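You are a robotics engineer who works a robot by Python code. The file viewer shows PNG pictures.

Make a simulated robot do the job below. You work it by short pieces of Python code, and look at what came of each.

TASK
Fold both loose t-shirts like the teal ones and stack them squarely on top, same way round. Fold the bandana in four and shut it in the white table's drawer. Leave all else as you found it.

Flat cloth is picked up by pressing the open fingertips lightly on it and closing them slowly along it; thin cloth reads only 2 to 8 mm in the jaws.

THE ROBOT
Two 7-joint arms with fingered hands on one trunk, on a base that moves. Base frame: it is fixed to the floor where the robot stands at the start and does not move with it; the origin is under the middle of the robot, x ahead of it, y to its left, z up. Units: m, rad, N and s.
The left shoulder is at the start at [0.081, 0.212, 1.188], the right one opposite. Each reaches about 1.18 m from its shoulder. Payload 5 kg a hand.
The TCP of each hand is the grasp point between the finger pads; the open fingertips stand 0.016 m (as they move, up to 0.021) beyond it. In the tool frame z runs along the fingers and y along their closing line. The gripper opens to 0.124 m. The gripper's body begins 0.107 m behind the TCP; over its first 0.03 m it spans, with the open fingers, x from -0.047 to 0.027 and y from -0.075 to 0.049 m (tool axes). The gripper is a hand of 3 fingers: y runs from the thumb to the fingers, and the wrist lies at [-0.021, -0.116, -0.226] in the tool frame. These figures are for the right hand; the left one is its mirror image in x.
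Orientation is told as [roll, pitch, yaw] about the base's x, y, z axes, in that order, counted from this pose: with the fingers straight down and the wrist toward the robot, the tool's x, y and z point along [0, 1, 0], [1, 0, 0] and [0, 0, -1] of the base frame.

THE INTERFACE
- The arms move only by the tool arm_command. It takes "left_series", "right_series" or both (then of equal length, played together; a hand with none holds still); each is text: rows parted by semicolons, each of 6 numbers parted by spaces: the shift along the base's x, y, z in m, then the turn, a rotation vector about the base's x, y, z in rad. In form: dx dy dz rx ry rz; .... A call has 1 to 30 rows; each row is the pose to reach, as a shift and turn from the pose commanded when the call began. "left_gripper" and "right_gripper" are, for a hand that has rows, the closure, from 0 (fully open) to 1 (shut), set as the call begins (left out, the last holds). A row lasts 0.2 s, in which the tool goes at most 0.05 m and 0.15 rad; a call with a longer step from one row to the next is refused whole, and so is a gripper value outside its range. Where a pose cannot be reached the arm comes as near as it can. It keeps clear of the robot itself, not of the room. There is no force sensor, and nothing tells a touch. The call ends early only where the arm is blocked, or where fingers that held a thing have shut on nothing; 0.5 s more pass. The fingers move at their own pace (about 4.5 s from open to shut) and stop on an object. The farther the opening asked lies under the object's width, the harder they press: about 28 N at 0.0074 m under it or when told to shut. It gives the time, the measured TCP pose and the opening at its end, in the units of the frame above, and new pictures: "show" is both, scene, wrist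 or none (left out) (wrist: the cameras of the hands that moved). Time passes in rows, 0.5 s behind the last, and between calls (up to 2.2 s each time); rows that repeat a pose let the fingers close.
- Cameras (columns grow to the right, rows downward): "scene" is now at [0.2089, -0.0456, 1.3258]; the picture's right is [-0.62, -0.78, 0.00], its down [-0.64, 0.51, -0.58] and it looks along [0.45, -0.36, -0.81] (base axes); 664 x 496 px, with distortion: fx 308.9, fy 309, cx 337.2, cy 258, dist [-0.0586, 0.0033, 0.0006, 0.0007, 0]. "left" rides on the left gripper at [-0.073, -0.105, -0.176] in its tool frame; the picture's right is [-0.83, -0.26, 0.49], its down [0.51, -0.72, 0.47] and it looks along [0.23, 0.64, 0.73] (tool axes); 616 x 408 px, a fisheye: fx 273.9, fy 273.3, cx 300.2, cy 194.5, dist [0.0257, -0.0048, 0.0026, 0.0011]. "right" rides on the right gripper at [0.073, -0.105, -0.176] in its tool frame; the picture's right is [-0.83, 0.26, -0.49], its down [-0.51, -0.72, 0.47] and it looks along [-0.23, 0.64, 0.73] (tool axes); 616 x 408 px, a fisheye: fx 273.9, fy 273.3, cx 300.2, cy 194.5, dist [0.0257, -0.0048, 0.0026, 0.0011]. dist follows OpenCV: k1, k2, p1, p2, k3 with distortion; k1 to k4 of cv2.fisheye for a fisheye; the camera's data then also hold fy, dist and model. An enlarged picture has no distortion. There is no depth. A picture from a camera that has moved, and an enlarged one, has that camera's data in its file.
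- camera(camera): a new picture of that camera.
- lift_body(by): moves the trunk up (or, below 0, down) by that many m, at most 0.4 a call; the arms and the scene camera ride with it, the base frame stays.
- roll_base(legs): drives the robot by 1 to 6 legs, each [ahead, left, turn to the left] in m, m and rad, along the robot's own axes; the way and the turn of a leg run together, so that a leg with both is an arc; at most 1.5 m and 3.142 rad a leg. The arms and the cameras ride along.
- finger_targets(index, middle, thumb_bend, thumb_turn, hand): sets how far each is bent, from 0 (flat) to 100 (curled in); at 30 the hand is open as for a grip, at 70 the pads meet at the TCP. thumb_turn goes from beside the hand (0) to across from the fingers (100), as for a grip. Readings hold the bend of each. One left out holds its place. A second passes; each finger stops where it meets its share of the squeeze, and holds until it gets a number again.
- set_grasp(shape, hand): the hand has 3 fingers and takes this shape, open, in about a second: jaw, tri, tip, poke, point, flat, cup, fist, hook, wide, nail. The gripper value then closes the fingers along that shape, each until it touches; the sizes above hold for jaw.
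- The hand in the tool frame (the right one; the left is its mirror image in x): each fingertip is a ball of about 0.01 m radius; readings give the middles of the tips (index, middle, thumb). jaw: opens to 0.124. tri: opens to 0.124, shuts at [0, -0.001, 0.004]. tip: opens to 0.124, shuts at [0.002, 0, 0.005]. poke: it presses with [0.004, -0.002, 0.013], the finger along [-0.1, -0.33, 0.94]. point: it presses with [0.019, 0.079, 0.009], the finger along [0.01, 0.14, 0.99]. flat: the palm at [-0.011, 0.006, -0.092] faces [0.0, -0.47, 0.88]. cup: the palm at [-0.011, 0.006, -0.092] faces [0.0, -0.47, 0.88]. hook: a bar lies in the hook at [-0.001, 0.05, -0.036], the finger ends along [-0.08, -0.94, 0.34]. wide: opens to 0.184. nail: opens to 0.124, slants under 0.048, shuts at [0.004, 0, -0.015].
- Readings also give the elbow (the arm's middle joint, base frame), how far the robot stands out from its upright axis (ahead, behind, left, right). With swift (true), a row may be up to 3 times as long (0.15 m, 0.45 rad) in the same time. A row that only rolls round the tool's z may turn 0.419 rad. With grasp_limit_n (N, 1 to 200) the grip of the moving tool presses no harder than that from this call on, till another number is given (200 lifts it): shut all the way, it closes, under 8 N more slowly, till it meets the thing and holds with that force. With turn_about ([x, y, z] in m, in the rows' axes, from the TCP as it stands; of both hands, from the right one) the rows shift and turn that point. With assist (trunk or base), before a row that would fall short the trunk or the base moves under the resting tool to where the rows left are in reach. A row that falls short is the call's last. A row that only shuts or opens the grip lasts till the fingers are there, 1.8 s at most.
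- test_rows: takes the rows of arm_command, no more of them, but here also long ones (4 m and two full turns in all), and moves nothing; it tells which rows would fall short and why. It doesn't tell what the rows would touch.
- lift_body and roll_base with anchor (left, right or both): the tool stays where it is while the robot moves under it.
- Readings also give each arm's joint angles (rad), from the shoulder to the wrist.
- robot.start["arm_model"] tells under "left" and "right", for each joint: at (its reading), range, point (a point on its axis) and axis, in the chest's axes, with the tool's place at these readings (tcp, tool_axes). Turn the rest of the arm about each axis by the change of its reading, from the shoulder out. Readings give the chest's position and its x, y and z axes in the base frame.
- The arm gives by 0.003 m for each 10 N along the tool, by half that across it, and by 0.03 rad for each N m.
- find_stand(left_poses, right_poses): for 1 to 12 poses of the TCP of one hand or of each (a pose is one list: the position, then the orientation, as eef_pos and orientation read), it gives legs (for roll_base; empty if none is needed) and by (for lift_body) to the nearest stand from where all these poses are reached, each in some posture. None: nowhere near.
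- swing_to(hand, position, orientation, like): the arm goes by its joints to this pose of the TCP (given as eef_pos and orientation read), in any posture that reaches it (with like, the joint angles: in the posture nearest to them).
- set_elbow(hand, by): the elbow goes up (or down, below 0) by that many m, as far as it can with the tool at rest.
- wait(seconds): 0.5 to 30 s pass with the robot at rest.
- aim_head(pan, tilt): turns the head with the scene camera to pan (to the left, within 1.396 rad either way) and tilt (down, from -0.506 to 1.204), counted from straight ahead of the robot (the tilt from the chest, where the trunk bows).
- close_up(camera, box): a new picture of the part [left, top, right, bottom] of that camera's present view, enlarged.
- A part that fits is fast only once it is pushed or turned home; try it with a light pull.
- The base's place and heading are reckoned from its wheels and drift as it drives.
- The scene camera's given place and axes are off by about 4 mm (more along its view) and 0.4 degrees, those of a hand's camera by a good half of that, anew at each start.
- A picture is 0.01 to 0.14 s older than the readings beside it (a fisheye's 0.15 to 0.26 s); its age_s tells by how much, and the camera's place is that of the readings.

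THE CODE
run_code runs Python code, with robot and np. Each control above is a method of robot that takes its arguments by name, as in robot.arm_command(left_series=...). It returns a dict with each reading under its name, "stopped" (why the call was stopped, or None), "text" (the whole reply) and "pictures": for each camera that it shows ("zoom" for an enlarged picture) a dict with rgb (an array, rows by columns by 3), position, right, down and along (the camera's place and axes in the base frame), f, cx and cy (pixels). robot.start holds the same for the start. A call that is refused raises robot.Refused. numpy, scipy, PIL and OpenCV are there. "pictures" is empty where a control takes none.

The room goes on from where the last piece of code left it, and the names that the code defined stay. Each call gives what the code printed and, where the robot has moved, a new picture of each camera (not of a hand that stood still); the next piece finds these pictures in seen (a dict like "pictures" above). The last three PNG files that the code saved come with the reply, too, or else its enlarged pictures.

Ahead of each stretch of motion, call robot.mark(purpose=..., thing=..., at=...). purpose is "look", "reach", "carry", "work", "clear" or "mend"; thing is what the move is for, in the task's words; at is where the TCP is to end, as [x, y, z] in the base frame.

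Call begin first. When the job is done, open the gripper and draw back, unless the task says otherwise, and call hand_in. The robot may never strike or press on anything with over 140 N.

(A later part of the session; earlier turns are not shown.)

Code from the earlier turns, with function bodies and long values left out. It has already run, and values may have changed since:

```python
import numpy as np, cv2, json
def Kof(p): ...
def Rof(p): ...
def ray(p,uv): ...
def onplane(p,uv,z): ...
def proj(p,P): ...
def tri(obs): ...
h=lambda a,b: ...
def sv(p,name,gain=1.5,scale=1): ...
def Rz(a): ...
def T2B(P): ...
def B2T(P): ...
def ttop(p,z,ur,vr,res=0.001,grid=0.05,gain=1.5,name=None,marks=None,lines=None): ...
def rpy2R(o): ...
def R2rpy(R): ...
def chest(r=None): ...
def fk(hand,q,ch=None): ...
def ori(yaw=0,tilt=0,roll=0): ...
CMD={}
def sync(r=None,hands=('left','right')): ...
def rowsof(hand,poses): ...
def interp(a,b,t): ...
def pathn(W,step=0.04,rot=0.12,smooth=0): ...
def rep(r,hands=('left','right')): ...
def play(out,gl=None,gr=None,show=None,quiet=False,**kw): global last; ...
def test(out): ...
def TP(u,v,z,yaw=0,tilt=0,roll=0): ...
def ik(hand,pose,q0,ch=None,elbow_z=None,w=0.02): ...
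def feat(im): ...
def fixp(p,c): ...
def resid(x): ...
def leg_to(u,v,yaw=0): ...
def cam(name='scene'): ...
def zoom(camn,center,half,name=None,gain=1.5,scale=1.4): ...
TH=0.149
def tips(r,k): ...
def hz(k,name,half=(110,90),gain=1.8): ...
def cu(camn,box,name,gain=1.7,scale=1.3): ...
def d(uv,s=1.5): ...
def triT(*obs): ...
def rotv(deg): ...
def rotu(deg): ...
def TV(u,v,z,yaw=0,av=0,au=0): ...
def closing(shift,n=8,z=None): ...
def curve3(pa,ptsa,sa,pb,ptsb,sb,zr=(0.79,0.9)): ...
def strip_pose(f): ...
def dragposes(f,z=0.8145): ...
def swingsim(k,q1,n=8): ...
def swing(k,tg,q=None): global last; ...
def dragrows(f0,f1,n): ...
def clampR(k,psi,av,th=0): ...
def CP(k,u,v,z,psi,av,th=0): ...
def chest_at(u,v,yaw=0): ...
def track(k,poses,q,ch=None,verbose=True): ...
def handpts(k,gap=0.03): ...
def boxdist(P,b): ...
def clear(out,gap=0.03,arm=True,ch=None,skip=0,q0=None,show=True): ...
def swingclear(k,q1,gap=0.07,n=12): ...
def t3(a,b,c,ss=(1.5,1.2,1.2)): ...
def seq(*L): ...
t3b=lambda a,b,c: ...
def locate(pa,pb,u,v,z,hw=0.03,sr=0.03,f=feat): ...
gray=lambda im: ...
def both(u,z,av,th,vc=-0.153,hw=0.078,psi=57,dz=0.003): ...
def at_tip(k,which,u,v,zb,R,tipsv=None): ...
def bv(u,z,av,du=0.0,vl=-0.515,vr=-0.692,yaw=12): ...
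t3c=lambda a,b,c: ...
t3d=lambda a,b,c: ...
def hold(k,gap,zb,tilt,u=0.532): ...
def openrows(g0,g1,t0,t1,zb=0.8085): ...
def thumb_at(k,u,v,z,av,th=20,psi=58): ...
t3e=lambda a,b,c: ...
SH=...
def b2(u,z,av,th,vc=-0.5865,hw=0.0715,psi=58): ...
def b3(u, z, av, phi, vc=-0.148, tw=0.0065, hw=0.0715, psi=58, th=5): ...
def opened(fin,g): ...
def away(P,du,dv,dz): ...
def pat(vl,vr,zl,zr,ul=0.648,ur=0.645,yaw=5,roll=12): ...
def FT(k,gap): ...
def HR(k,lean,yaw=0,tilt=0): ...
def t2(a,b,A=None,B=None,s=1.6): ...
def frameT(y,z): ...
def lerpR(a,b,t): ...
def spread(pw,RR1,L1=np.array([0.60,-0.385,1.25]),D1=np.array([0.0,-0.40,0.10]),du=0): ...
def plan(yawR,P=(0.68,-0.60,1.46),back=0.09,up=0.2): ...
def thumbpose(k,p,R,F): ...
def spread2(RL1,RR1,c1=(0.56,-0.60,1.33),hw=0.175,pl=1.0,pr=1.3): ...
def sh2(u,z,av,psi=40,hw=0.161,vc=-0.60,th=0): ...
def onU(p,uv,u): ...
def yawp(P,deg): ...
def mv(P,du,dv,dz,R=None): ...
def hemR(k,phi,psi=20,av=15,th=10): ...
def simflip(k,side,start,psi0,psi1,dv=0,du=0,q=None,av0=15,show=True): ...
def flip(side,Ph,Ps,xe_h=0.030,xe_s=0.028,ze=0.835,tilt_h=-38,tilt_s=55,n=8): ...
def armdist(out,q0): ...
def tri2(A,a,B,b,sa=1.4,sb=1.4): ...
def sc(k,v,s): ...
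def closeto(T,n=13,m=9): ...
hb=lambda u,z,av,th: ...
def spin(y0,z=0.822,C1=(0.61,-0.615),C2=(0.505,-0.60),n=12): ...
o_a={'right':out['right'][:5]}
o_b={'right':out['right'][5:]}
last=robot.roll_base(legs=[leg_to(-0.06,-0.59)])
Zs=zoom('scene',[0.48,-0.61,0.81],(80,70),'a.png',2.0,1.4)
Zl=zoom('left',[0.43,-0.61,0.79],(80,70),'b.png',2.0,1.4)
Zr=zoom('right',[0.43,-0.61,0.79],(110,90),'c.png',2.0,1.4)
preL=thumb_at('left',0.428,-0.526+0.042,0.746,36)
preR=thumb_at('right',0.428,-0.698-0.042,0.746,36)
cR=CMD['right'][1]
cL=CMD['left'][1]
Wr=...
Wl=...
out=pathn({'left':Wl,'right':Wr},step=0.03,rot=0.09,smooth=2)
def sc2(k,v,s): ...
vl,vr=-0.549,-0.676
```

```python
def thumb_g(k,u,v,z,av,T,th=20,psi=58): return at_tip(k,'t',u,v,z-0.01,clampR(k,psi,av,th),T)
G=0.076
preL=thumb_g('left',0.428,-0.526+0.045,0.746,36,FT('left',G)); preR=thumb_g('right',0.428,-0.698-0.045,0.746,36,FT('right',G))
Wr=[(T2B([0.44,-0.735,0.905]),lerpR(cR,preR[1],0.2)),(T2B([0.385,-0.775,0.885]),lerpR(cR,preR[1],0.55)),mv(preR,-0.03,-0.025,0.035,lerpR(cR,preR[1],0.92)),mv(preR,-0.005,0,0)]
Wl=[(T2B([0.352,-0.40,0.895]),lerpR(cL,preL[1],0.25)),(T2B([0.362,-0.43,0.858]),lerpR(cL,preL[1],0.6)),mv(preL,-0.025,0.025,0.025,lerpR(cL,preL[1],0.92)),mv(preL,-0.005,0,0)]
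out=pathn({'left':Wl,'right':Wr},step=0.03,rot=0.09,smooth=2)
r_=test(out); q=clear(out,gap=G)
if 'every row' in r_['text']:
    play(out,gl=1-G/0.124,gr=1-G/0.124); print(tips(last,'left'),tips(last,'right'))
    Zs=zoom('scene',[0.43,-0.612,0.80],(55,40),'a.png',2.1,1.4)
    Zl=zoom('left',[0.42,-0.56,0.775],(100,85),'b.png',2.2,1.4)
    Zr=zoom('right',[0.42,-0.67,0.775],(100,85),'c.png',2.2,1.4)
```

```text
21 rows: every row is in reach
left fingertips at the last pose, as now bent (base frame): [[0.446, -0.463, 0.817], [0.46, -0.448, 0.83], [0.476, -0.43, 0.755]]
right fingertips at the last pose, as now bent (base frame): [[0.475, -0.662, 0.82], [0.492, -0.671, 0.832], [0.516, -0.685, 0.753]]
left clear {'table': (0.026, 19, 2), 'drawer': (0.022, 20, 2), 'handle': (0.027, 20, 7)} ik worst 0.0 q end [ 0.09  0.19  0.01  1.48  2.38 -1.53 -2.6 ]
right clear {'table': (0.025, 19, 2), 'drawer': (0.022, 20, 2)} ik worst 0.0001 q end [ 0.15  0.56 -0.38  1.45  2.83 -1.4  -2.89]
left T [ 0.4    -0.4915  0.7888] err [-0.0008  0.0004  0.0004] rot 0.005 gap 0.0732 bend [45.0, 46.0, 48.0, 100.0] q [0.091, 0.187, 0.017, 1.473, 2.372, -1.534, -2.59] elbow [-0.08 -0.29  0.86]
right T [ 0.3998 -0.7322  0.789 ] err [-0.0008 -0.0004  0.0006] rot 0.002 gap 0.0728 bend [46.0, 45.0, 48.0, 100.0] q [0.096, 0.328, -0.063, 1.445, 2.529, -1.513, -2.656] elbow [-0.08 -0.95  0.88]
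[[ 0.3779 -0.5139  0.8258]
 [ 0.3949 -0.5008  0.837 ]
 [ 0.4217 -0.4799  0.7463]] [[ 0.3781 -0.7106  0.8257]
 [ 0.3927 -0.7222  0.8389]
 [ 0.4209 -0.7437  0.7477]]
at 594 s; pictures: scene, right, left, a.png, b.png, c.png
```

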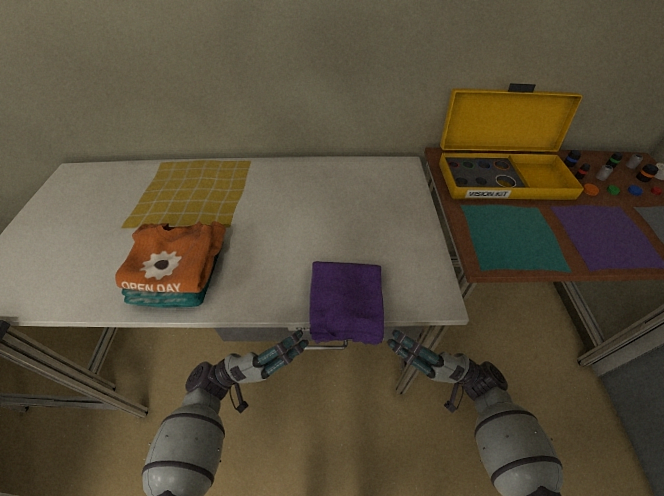

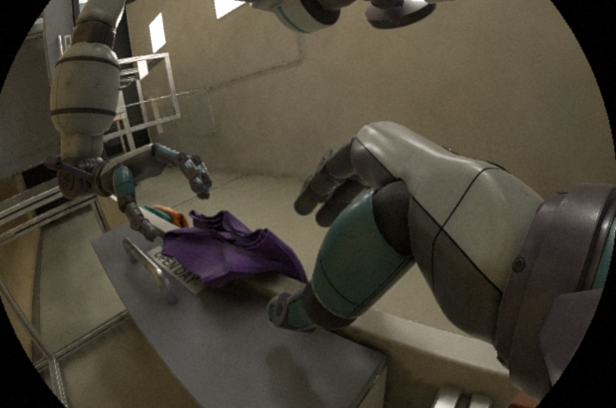

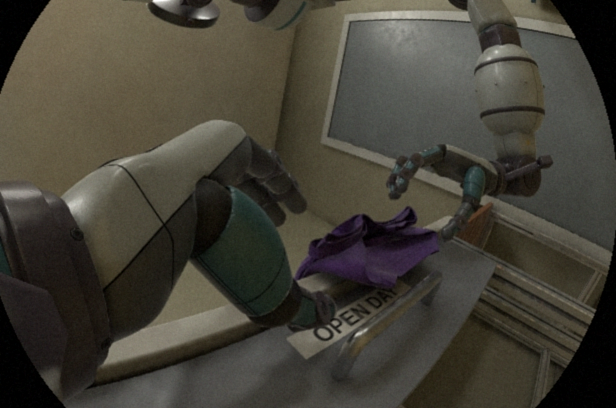

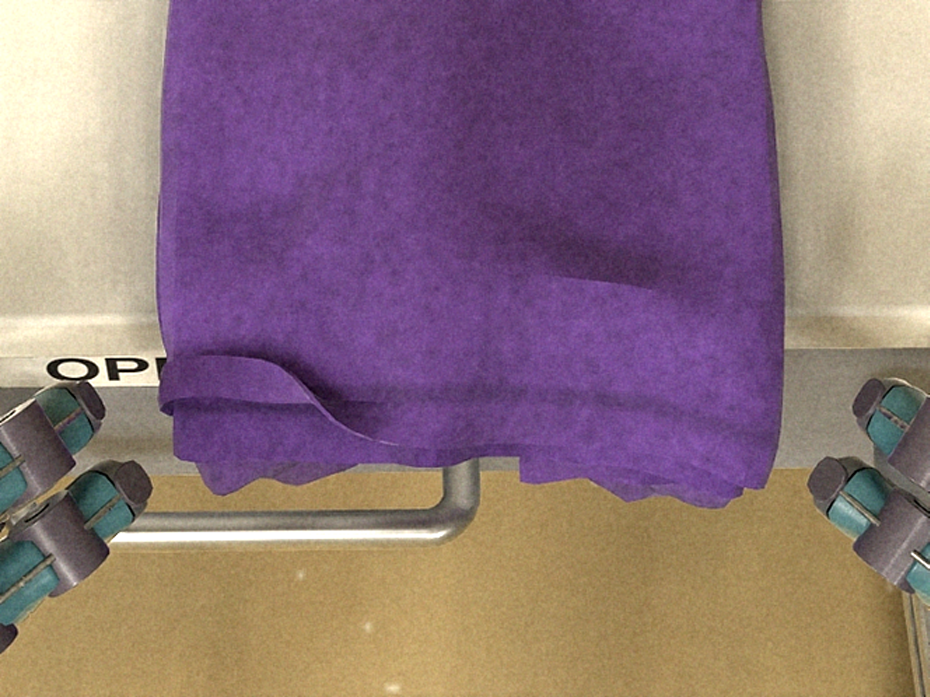

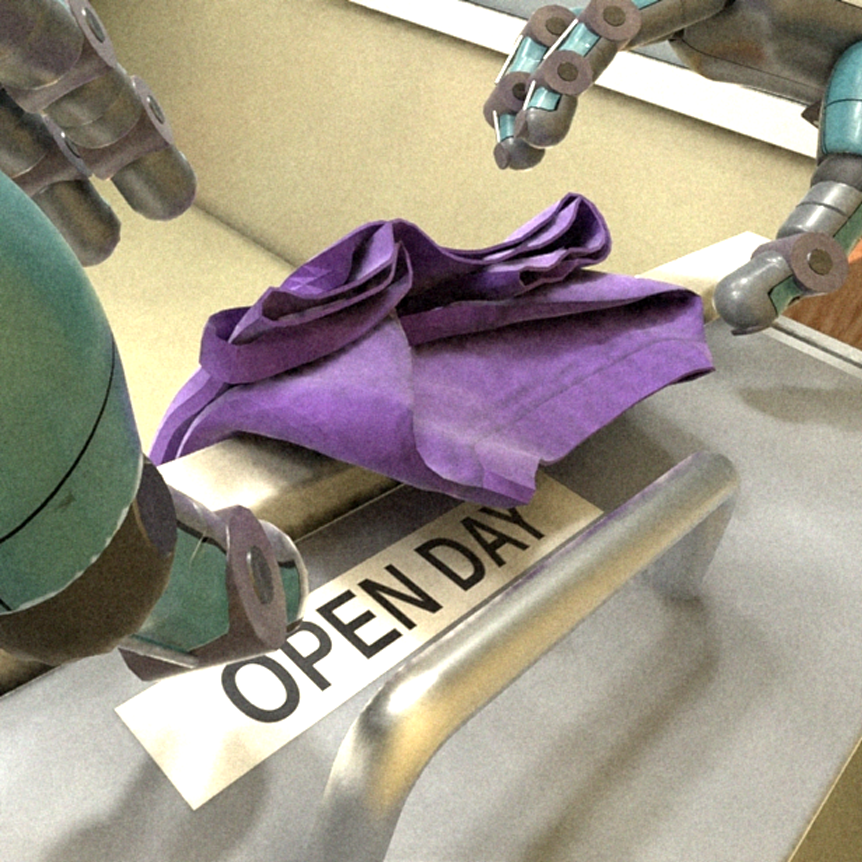

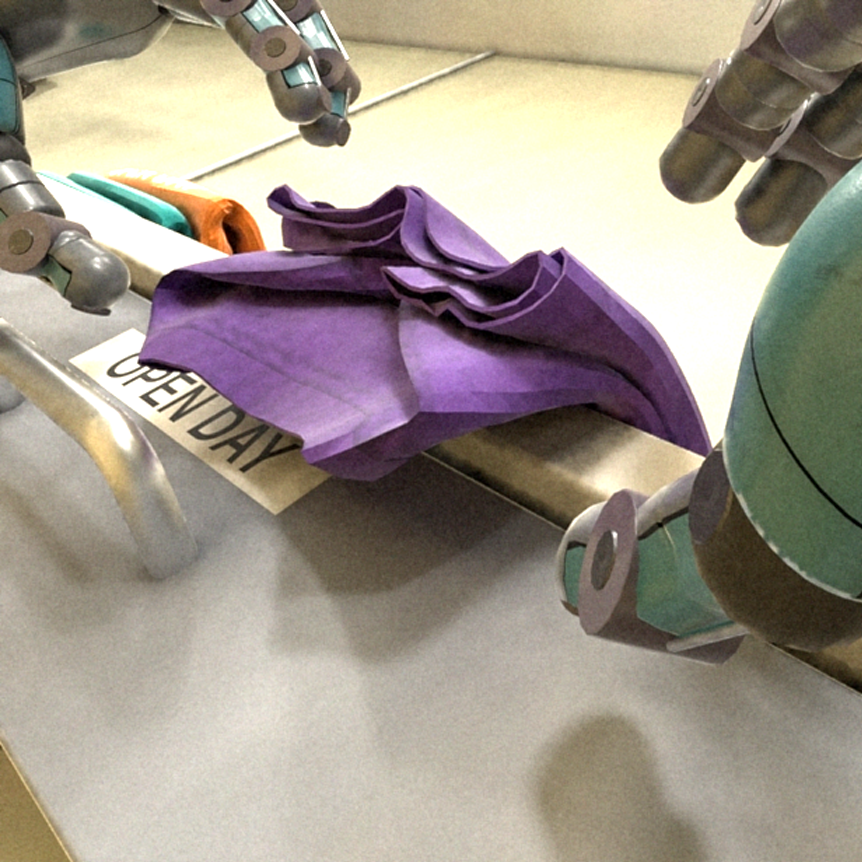

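```python
TT={k:np.array(last[k+'_fingertips']) for k in ('left','right')}
def sc2(k,v,s): return [thumb_g(k,0.435,v+s*0.035,0.748,38,TT[k]),thumb_g(k,0.438,v,0.751,39,TT[k]),thumb_g(k,0.436,v,0.759,37,TT[k]),thumb_g(k,0.428,v,0.771,29,TT[k]),thumb_g(k,0.4245,v,0.783,18,TT[k])]
vl,vr=-0.550,-0.675
out=pathn({'left':sc2('left',vl,1),'right':sc2('right',vr,-1)},step=[0.018,0.012,0.007,0.007,0.008],rot=0.08)
r_=test(out); clear(out,gap=0.074)
if 'every row' in r_['text']:
    play(out)
    print(tips(last,'left'),tips(last,'right'))
    Zs=zoom('scene',[0.45,-0.612,0.80],(65,50),'a.png',2.1,1.4)
    Zl=zoom('left',[0.42,-0.57,0.79],(110,90),'b.png',2.2,1.4)
    Zr=zoom('right',[0.42,-0.66,0.79],(110,90),'c.png',2.2,1.4)
```

```text
14 rows: every row is in reach
left fingertips at the last pose, as now bent (base frame): [[0.481, -0.531, 0.873], [0.498, -0.515, 0.879], [0.493, -0.495, 0.783]]
right fingertips at the last pose, as now bent (base frame): [[0.49, -0.588, 0.871], [0.51, -0.597, 0.878], [0.511, -0.619, 0.784]]
left clear {'table': (0.004, 10, 2), 'drawer': (0.007, 5, 2), 'handle': (0.017, 5, 8)} ik worst 0.0 q end [ 0.03  0.16 -0.07  1.71  2.28 -1.17 -2.26]
right clear {'table': (0.004, 11, 2), 'drawer': (0.007, 5, 2)} ik worst 0.0 q end [ 0.04  0.33 -0.14  1.69  2.48 -1.12 -2.35]
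left T [ 0.4165 -0.5612  0.8305] err [-0.0006  0.0003  0.0004] rot 0.005 gap 0.0732 bend [45.0, 46.0, 48.0, 100.0] q [0.033, 0.209, -0.115, 1.707, 2.346, -1.127, -2.302] elbow [-0.11 -0.28  0.87]
right T [ 0.4158 -0.6635  0.8297] err [-0.0015 -0.0002  0.0009] rot 0.003 gap 0.0728 bend [46.0, 45.0, 48.0, 100.0] q [0.024, 0.22, -0.03, 1.696, 2.342, -1.201, -2.255] elbow [-0.11 -0.9   0.87]
[[ 0.407  -0.5835  0.8726]
 [ 0.4266 -0.5702  0.878 ]
 [ 0.424  -0.5499  0.7833]] [[ 0.4066 -0.6419  0.8713]
 [ 0.4245 -0.6536  0.8793]
 [ 0.423  -0.675   0.7839]]
at 599 s; pictures: scene, right, left, a.png, b.png, c.png
```

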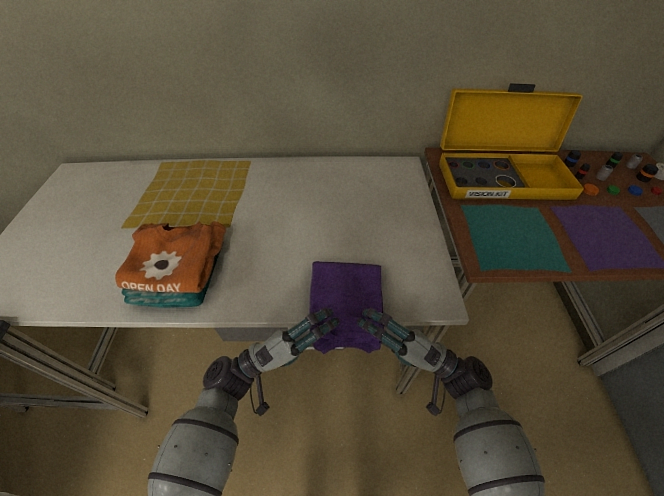

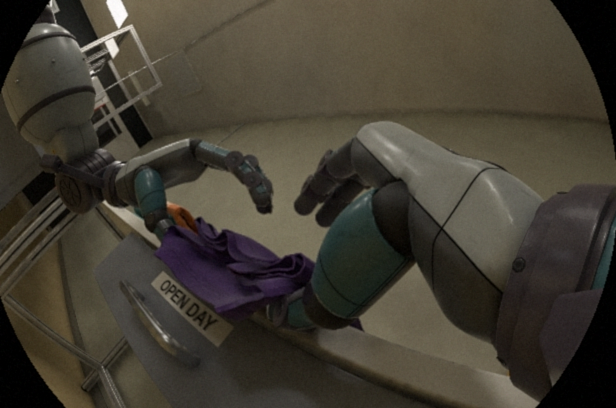

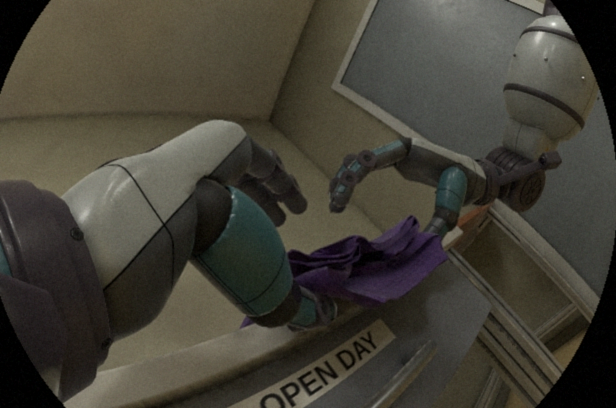

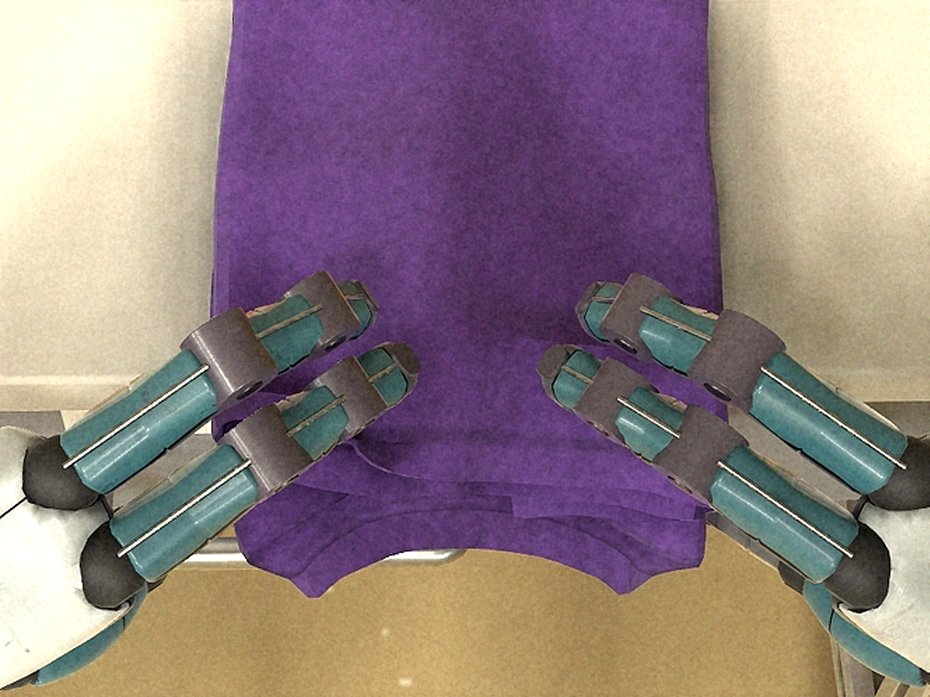

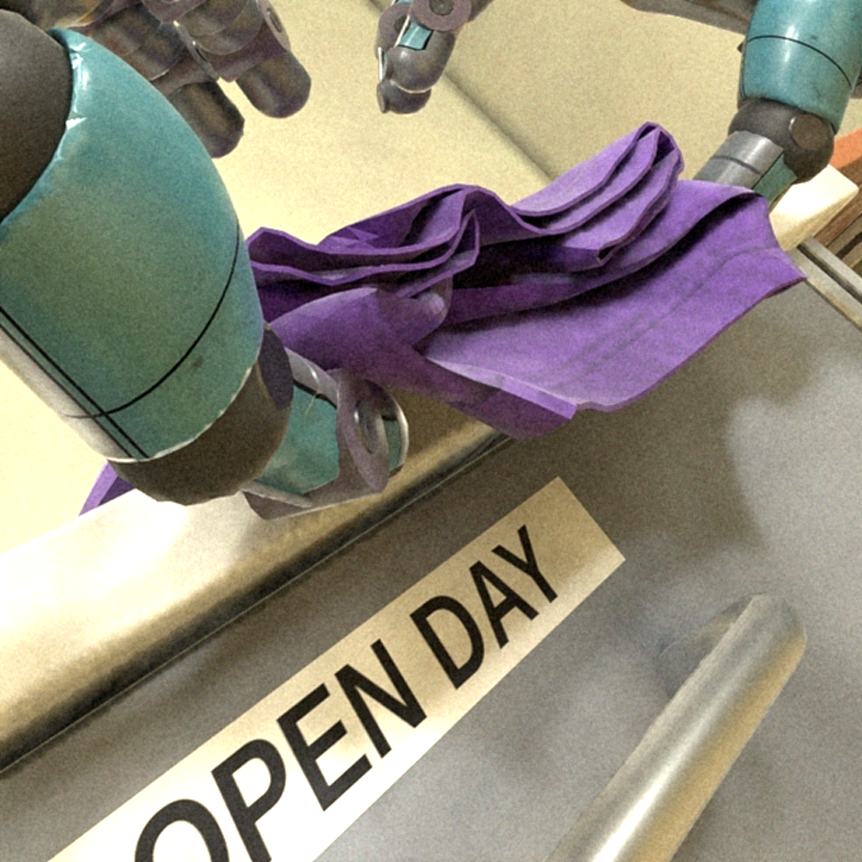

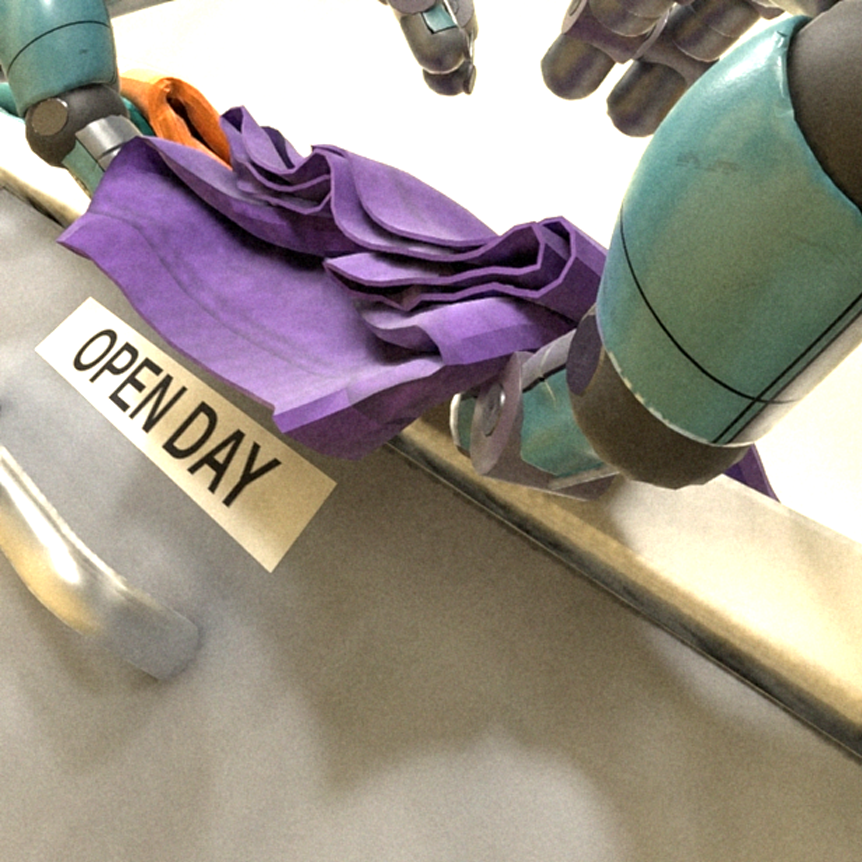

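```python
PL_=at_tip('left','t',0.4245,vl,0.781,clampR('left',58,12,18),SH['left']); PR_=at_tip('right','t',0.4245,vr,0.781,clampR('right',58,12,18),SH['right'])
out=closeto({'left':PL_,'right':PR_},n=16,m=12)
robot.mark(purpose='work',thing='purple t-shirt: clamp both corners of the open end',at=[float(x) for x in PR_[0]])
play(out,gl=1.0,gr=1.0)
print(tips(last,'left'),tips(last,'right'))
Zs=zoom('scene',[0.48,-0.612,0.81],(75,65),'a.png',2.1,1.4)
Zl=zoom('left',[0.42,-0.57,0.80],(100,80),'b.png',2.2,1.4)
Zr=zoom('right',[0.42,-0.66,0.80],(100,80),'c.png',2.2,1.4)
```

```text
left T [ 0.4206 -0.5497  0.8052] err [-0.0012 -0.0002  0.0024] rot 0.006 gap 0.0 bend [67.0, 70.0, 67.0, 100.0] q [0.047, 0.211, -0.106, 1.639, 2.365, -1.143, -2.255] elbow [-0.1  -0.28  0.87]
right T [ 0.4204 -0.6754  0.8048] err [-0.0015 -0.0002  0.002 ] rot 0.003 gap 0.0 bend [67.0, 70.0, 70.0, 100.0] q [0.04, 0.225, -0.024, 1.627, 2.36, -1.211, -2.206] elbow [-0.11 -0.91  0.87]
[[ 0.416  -0.5614  0.8094]
 [ 0.4371 -0.5481  0.816 ]
 [ 0.4238 -0.5482  0.7887]] [[ 0.4167 -0.6654  0.8091]
 [ 0.4359 -0.6766  0.8141]
 [ 0.4243 -0.6757  0.7887]]
at 603 s; pictures: scene, right, left, a.png, b.png, c.png
```

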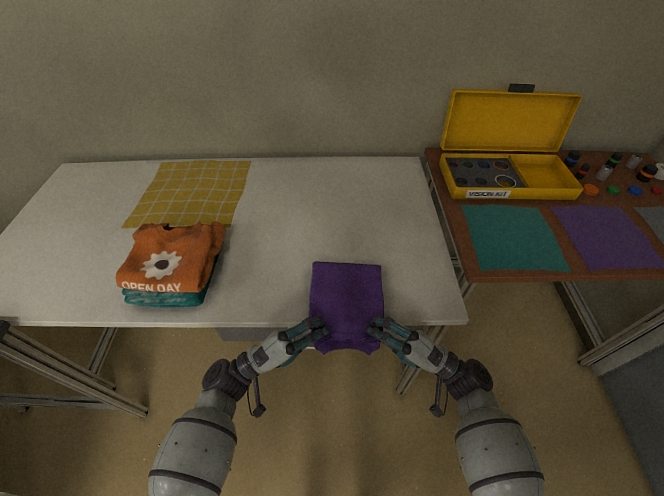

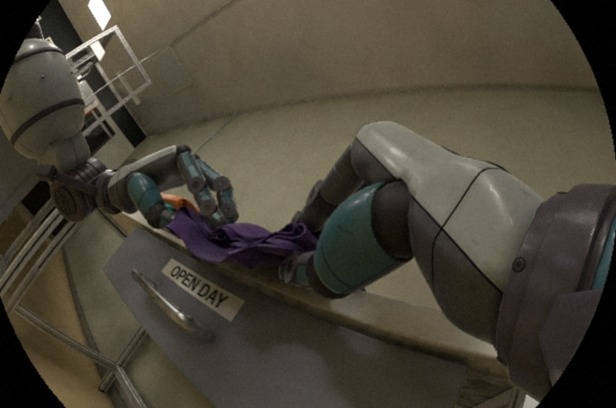

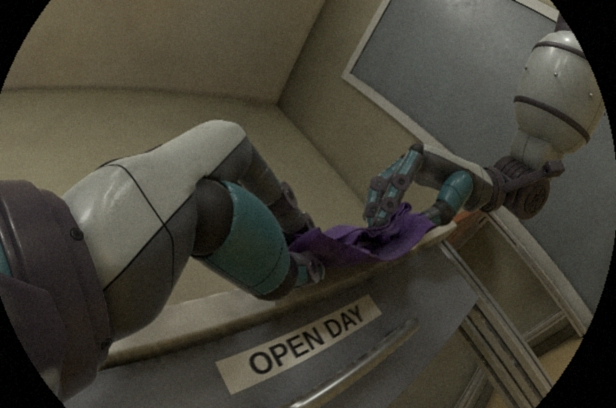

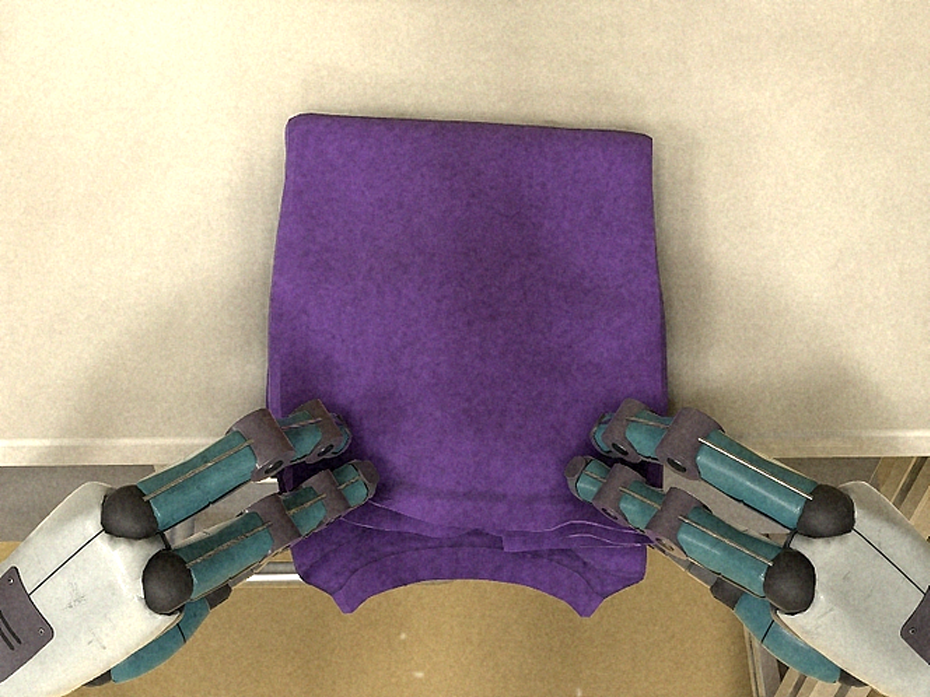

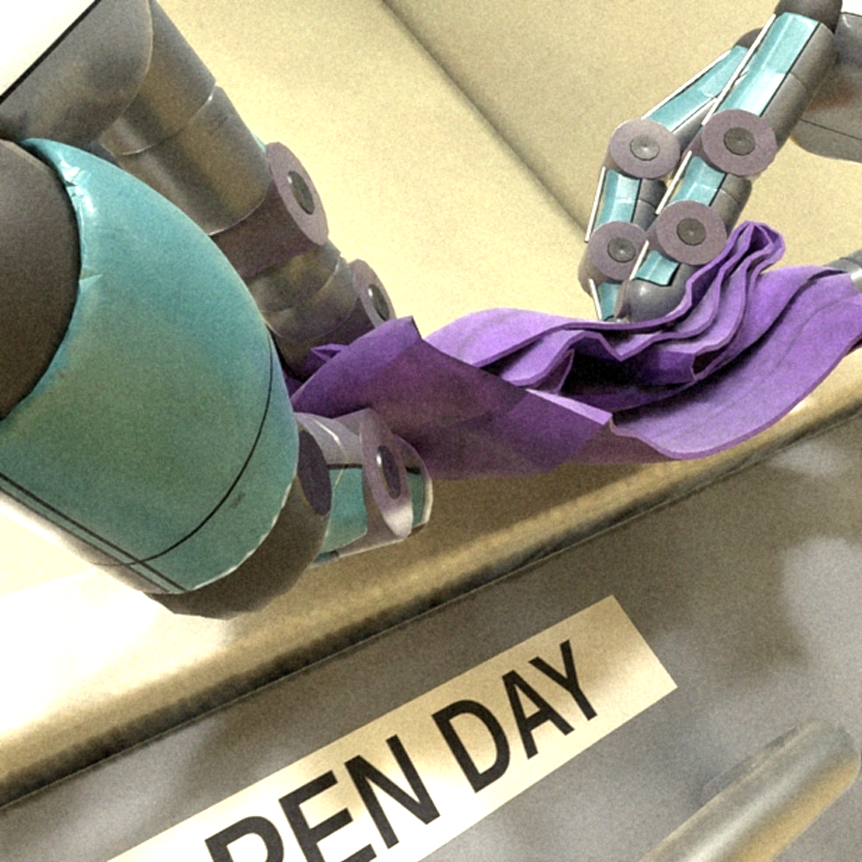

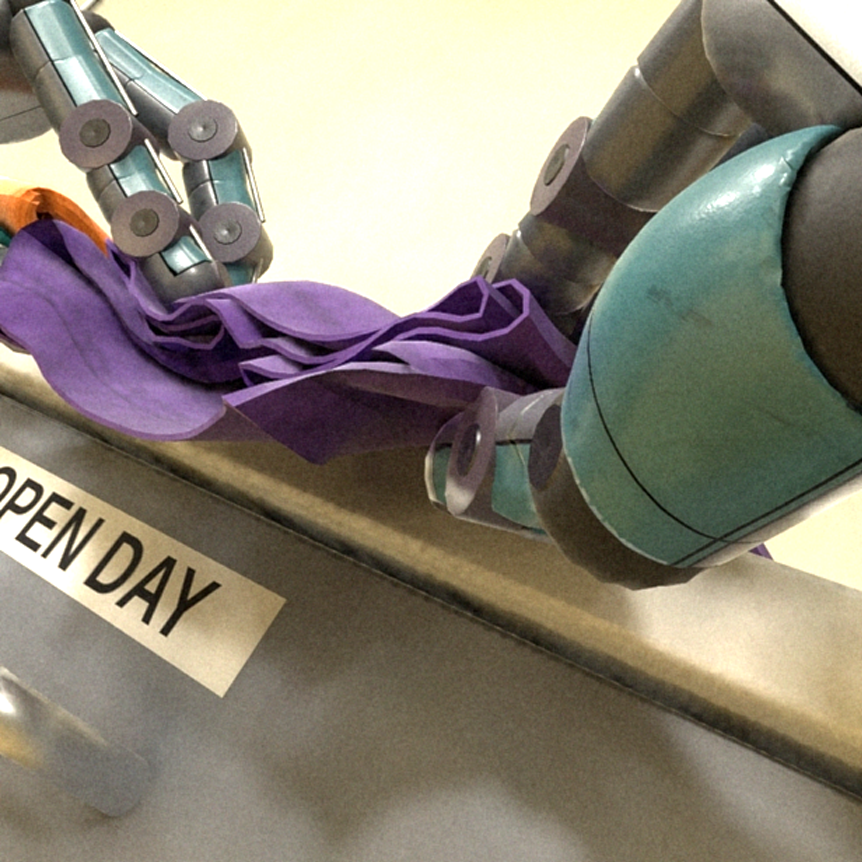

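```python
HW=0.0626
hb=lambda u,z,av,th,vc=-0.6125,dz=0.0: both(u,z,av,th,vc=vc,hw=HW,psi=58,dz=dz)
W=seq(hb(0.424,0.83,2,16),hb(0.442,0.89,-24,12),hb(0.485,0.955,-52,8),hb(0.515,1.02,-73,5,dz=0.002),hb(0.505,1.125,-81,5,vc=-0.588,dz=0.004))
out=pathn(W,step=[0.009,0.016,0.02,0.022,0.025],rot=0.10,smooth=2)
r_=test(out); clear(out,gap=0.0)
if 'every row' in r_['text']:
    robot.mark(purpose='carry',thing='purple t-shirt to the stack',at=[float(x) for x in T2B([0.672,-0.215,0.93])])
    play(out)
    sv(cam('scene'),'a.png',1.7,1.4)
    Zl=zoom('left',[0.51,-0.59,1.04],(150,130),'b.png',2.0,1.4)
    Zr=zoom('right',[0.51,-0.59,1.04],(150,130),'c.png',2.0,1.4)
```

```text
23 rows: every row is in reach
left fingertips at the last pose, as now bent (base frame): [[0.575, -0.468, 1.134], [0.578, -0.456, 1.115], [0.552, -0.464, 1.126]]
right fingertips at the last pose, as now bent (base frame): [[0.593, -0.572, 1.125], [0.598, -0.584, 1.106], [0.572, -0.582, 1.118]]
left clear {'table': (0.006, 0, 2), 'drawer': (0.027, 0, 2)} ik worst 0.0001 q end [ 2.32  1.1  -2.38  2.32  2.83  0.27 -0.17]
right clear {'table': (0.006, 0, 2), 'drawer': (0.027, 0, 2)} ik worst 0.0001 q end [ 2.27  1.1  -2.35  2.32  2.83  0.28 -0.19]
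left T [ 0.5026 -0.5247  1.1302] err [-0.0025  0.0003  0.0012] rot 0.005 gap 0.0 bend [69.0, 70.0, 67.0, 100.0] q [2.292, 1.114, -2.367, 2.327, 2.859, 0.278, -0.208] elbow [0.2  0.04 1.4 ]
right T [ 0.5037 -0.6502  1.1224] err [-0.0013  0.0003  0.0014] rot 0.006 gap 0.0 bend [69.0, 70.0, 70.0, 100.0] q [2.253, 1.107, -2.337, 2.318, 2.876, 0.279, -0.237] elbow [ 0.21 -1.22  1.4 ]
at 611 s; pictures: scene, right, left, a.png, b.png, c.png
```

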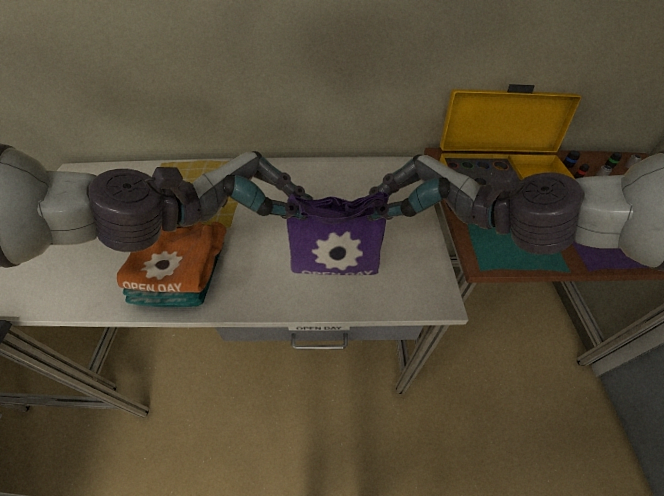

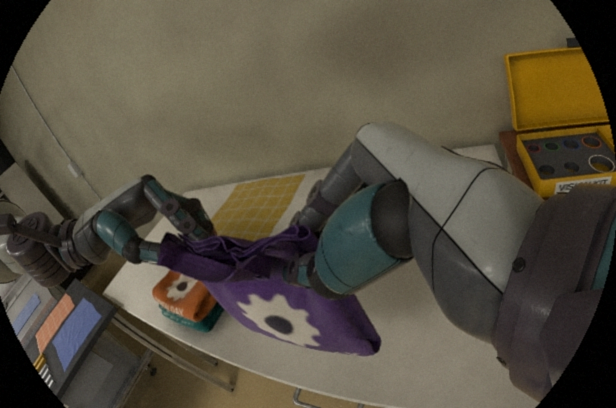

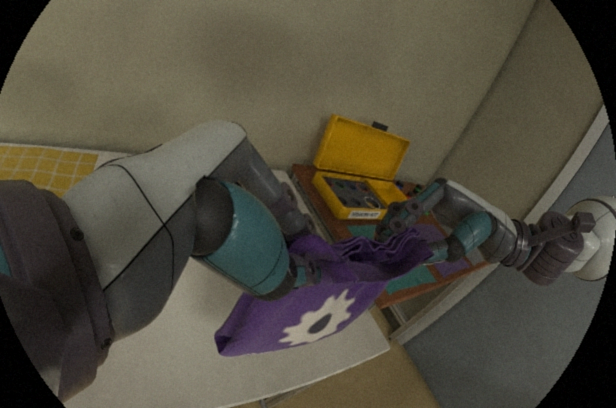

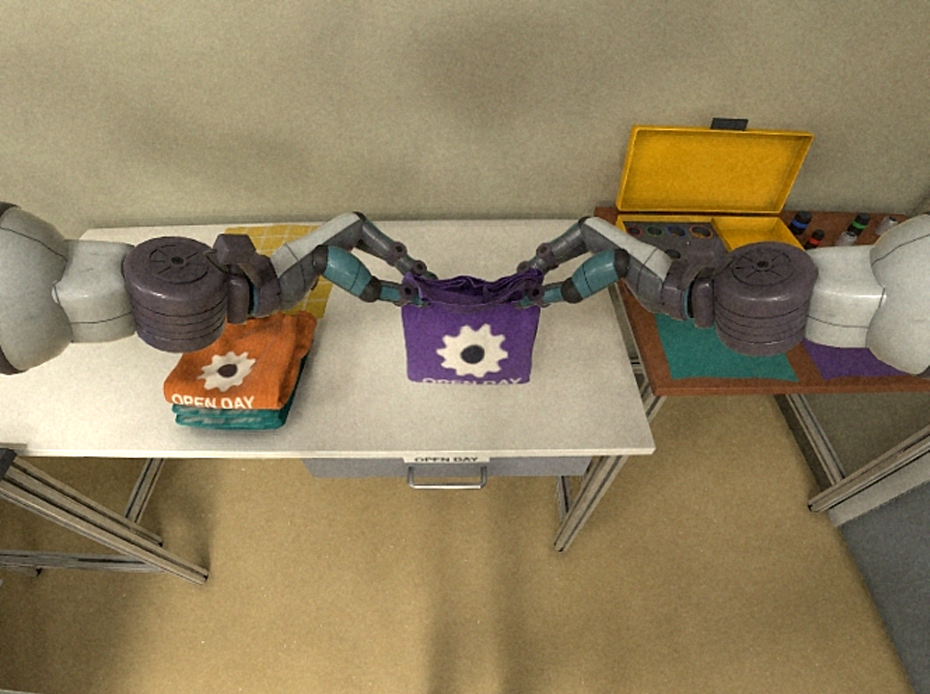

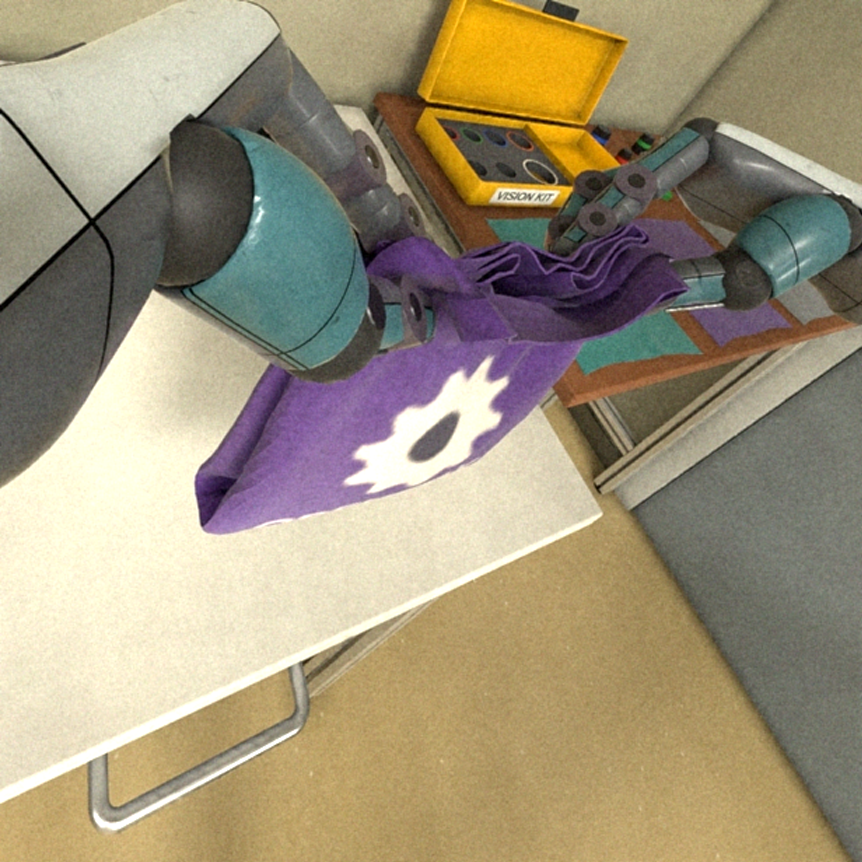

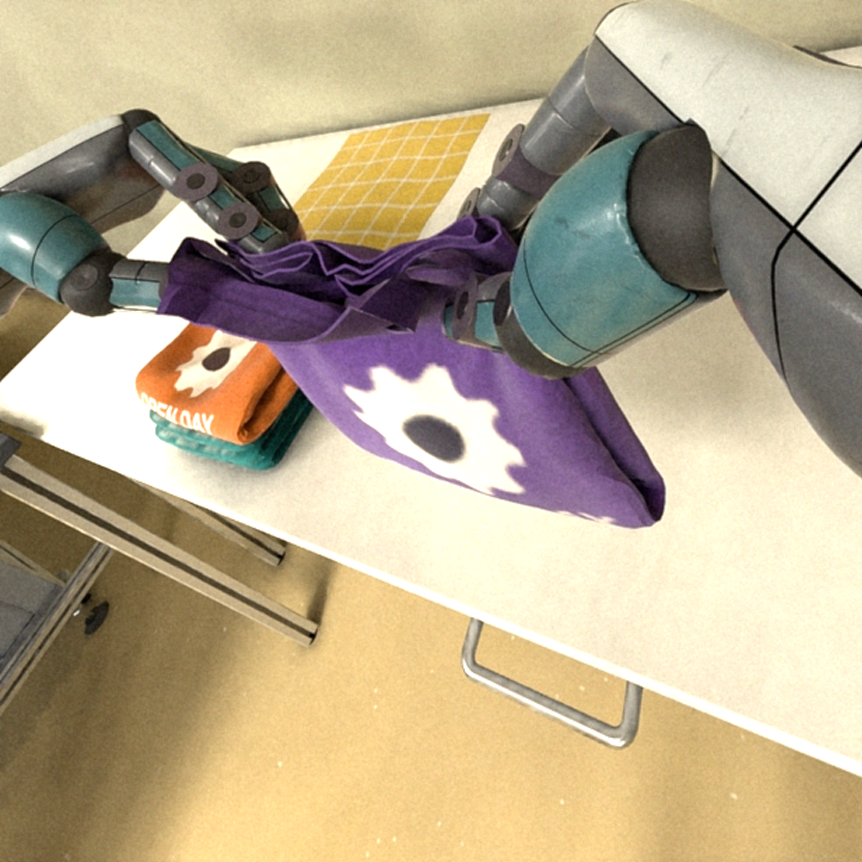

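```python
Zs=zoom('scene',[0.52,-0.59,1.02],(70,60),'a.png',2.0,1.4)
ps_=cam('scene')
print('bl',tri2(ps_,(410,380),Zl,(210,532)),'br',tri2(ps_,(530,381),Zr,(645,527)))
print(B2T([*last['robot x, y, heading'][:2],0]),last['robot x, y, heading'][2]-TH)
last=robot.roll_base(legs=[leg_to(-0.06,-0.148)]); sync(); rep(last)
print(B2T([*last['robot x, y, heading'][:2],0]),last['robot x, y, heading'][2]-TH)
Zs=zoom('scene',[0.55,-0.155,0.92],(95,85),'a.png',1.9,1.4)
Zl=zoom('left',[0.55,-0.14,0.92],(120,100),'b.png',2.0,1.4)
Zr=zoom('right',[0.55,-0.17,0.92],(120,100),'c.png',2.0,1.4)
```

```text
bl (array([ 0.483 , -0.496 ,  0.9518]), array([0.0014, 0.0014])) br (array([ 0.4818, -0.6755,  0.9527]), array([0.0022, 0.0022]))
[-0.0655 -0.5895  0.    ] -0.0010000000000000009
left T [ 0.5093 -0.0844  1.1302] err [0. 0. 0.] rot 0.000 gap 0.0 bend [69.0, 70.0, 67.0, 100.0] q [2.292, 1.114, -2.365, 2.327, 2.859, 0.276, -0.208] elbow [0.21 0.48 1.41]
right T [ 0.5104 -0.2098  1.1225] err [0. 0. 0.] rot 0.000 gap 0.0 bend [69.0, 70.0, 70.0, 100.0] q [2.253, 1.107, -2.337, 2.318, 2.876, 0.281, -0.237] elbow [ 0.21 -0.78  1.4 ]
[-0.0586 -0.1531  0.    ] -0.0040000000000000036
at 619 s; pictures: scene, right, left, a.png, b.png, c.png
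```

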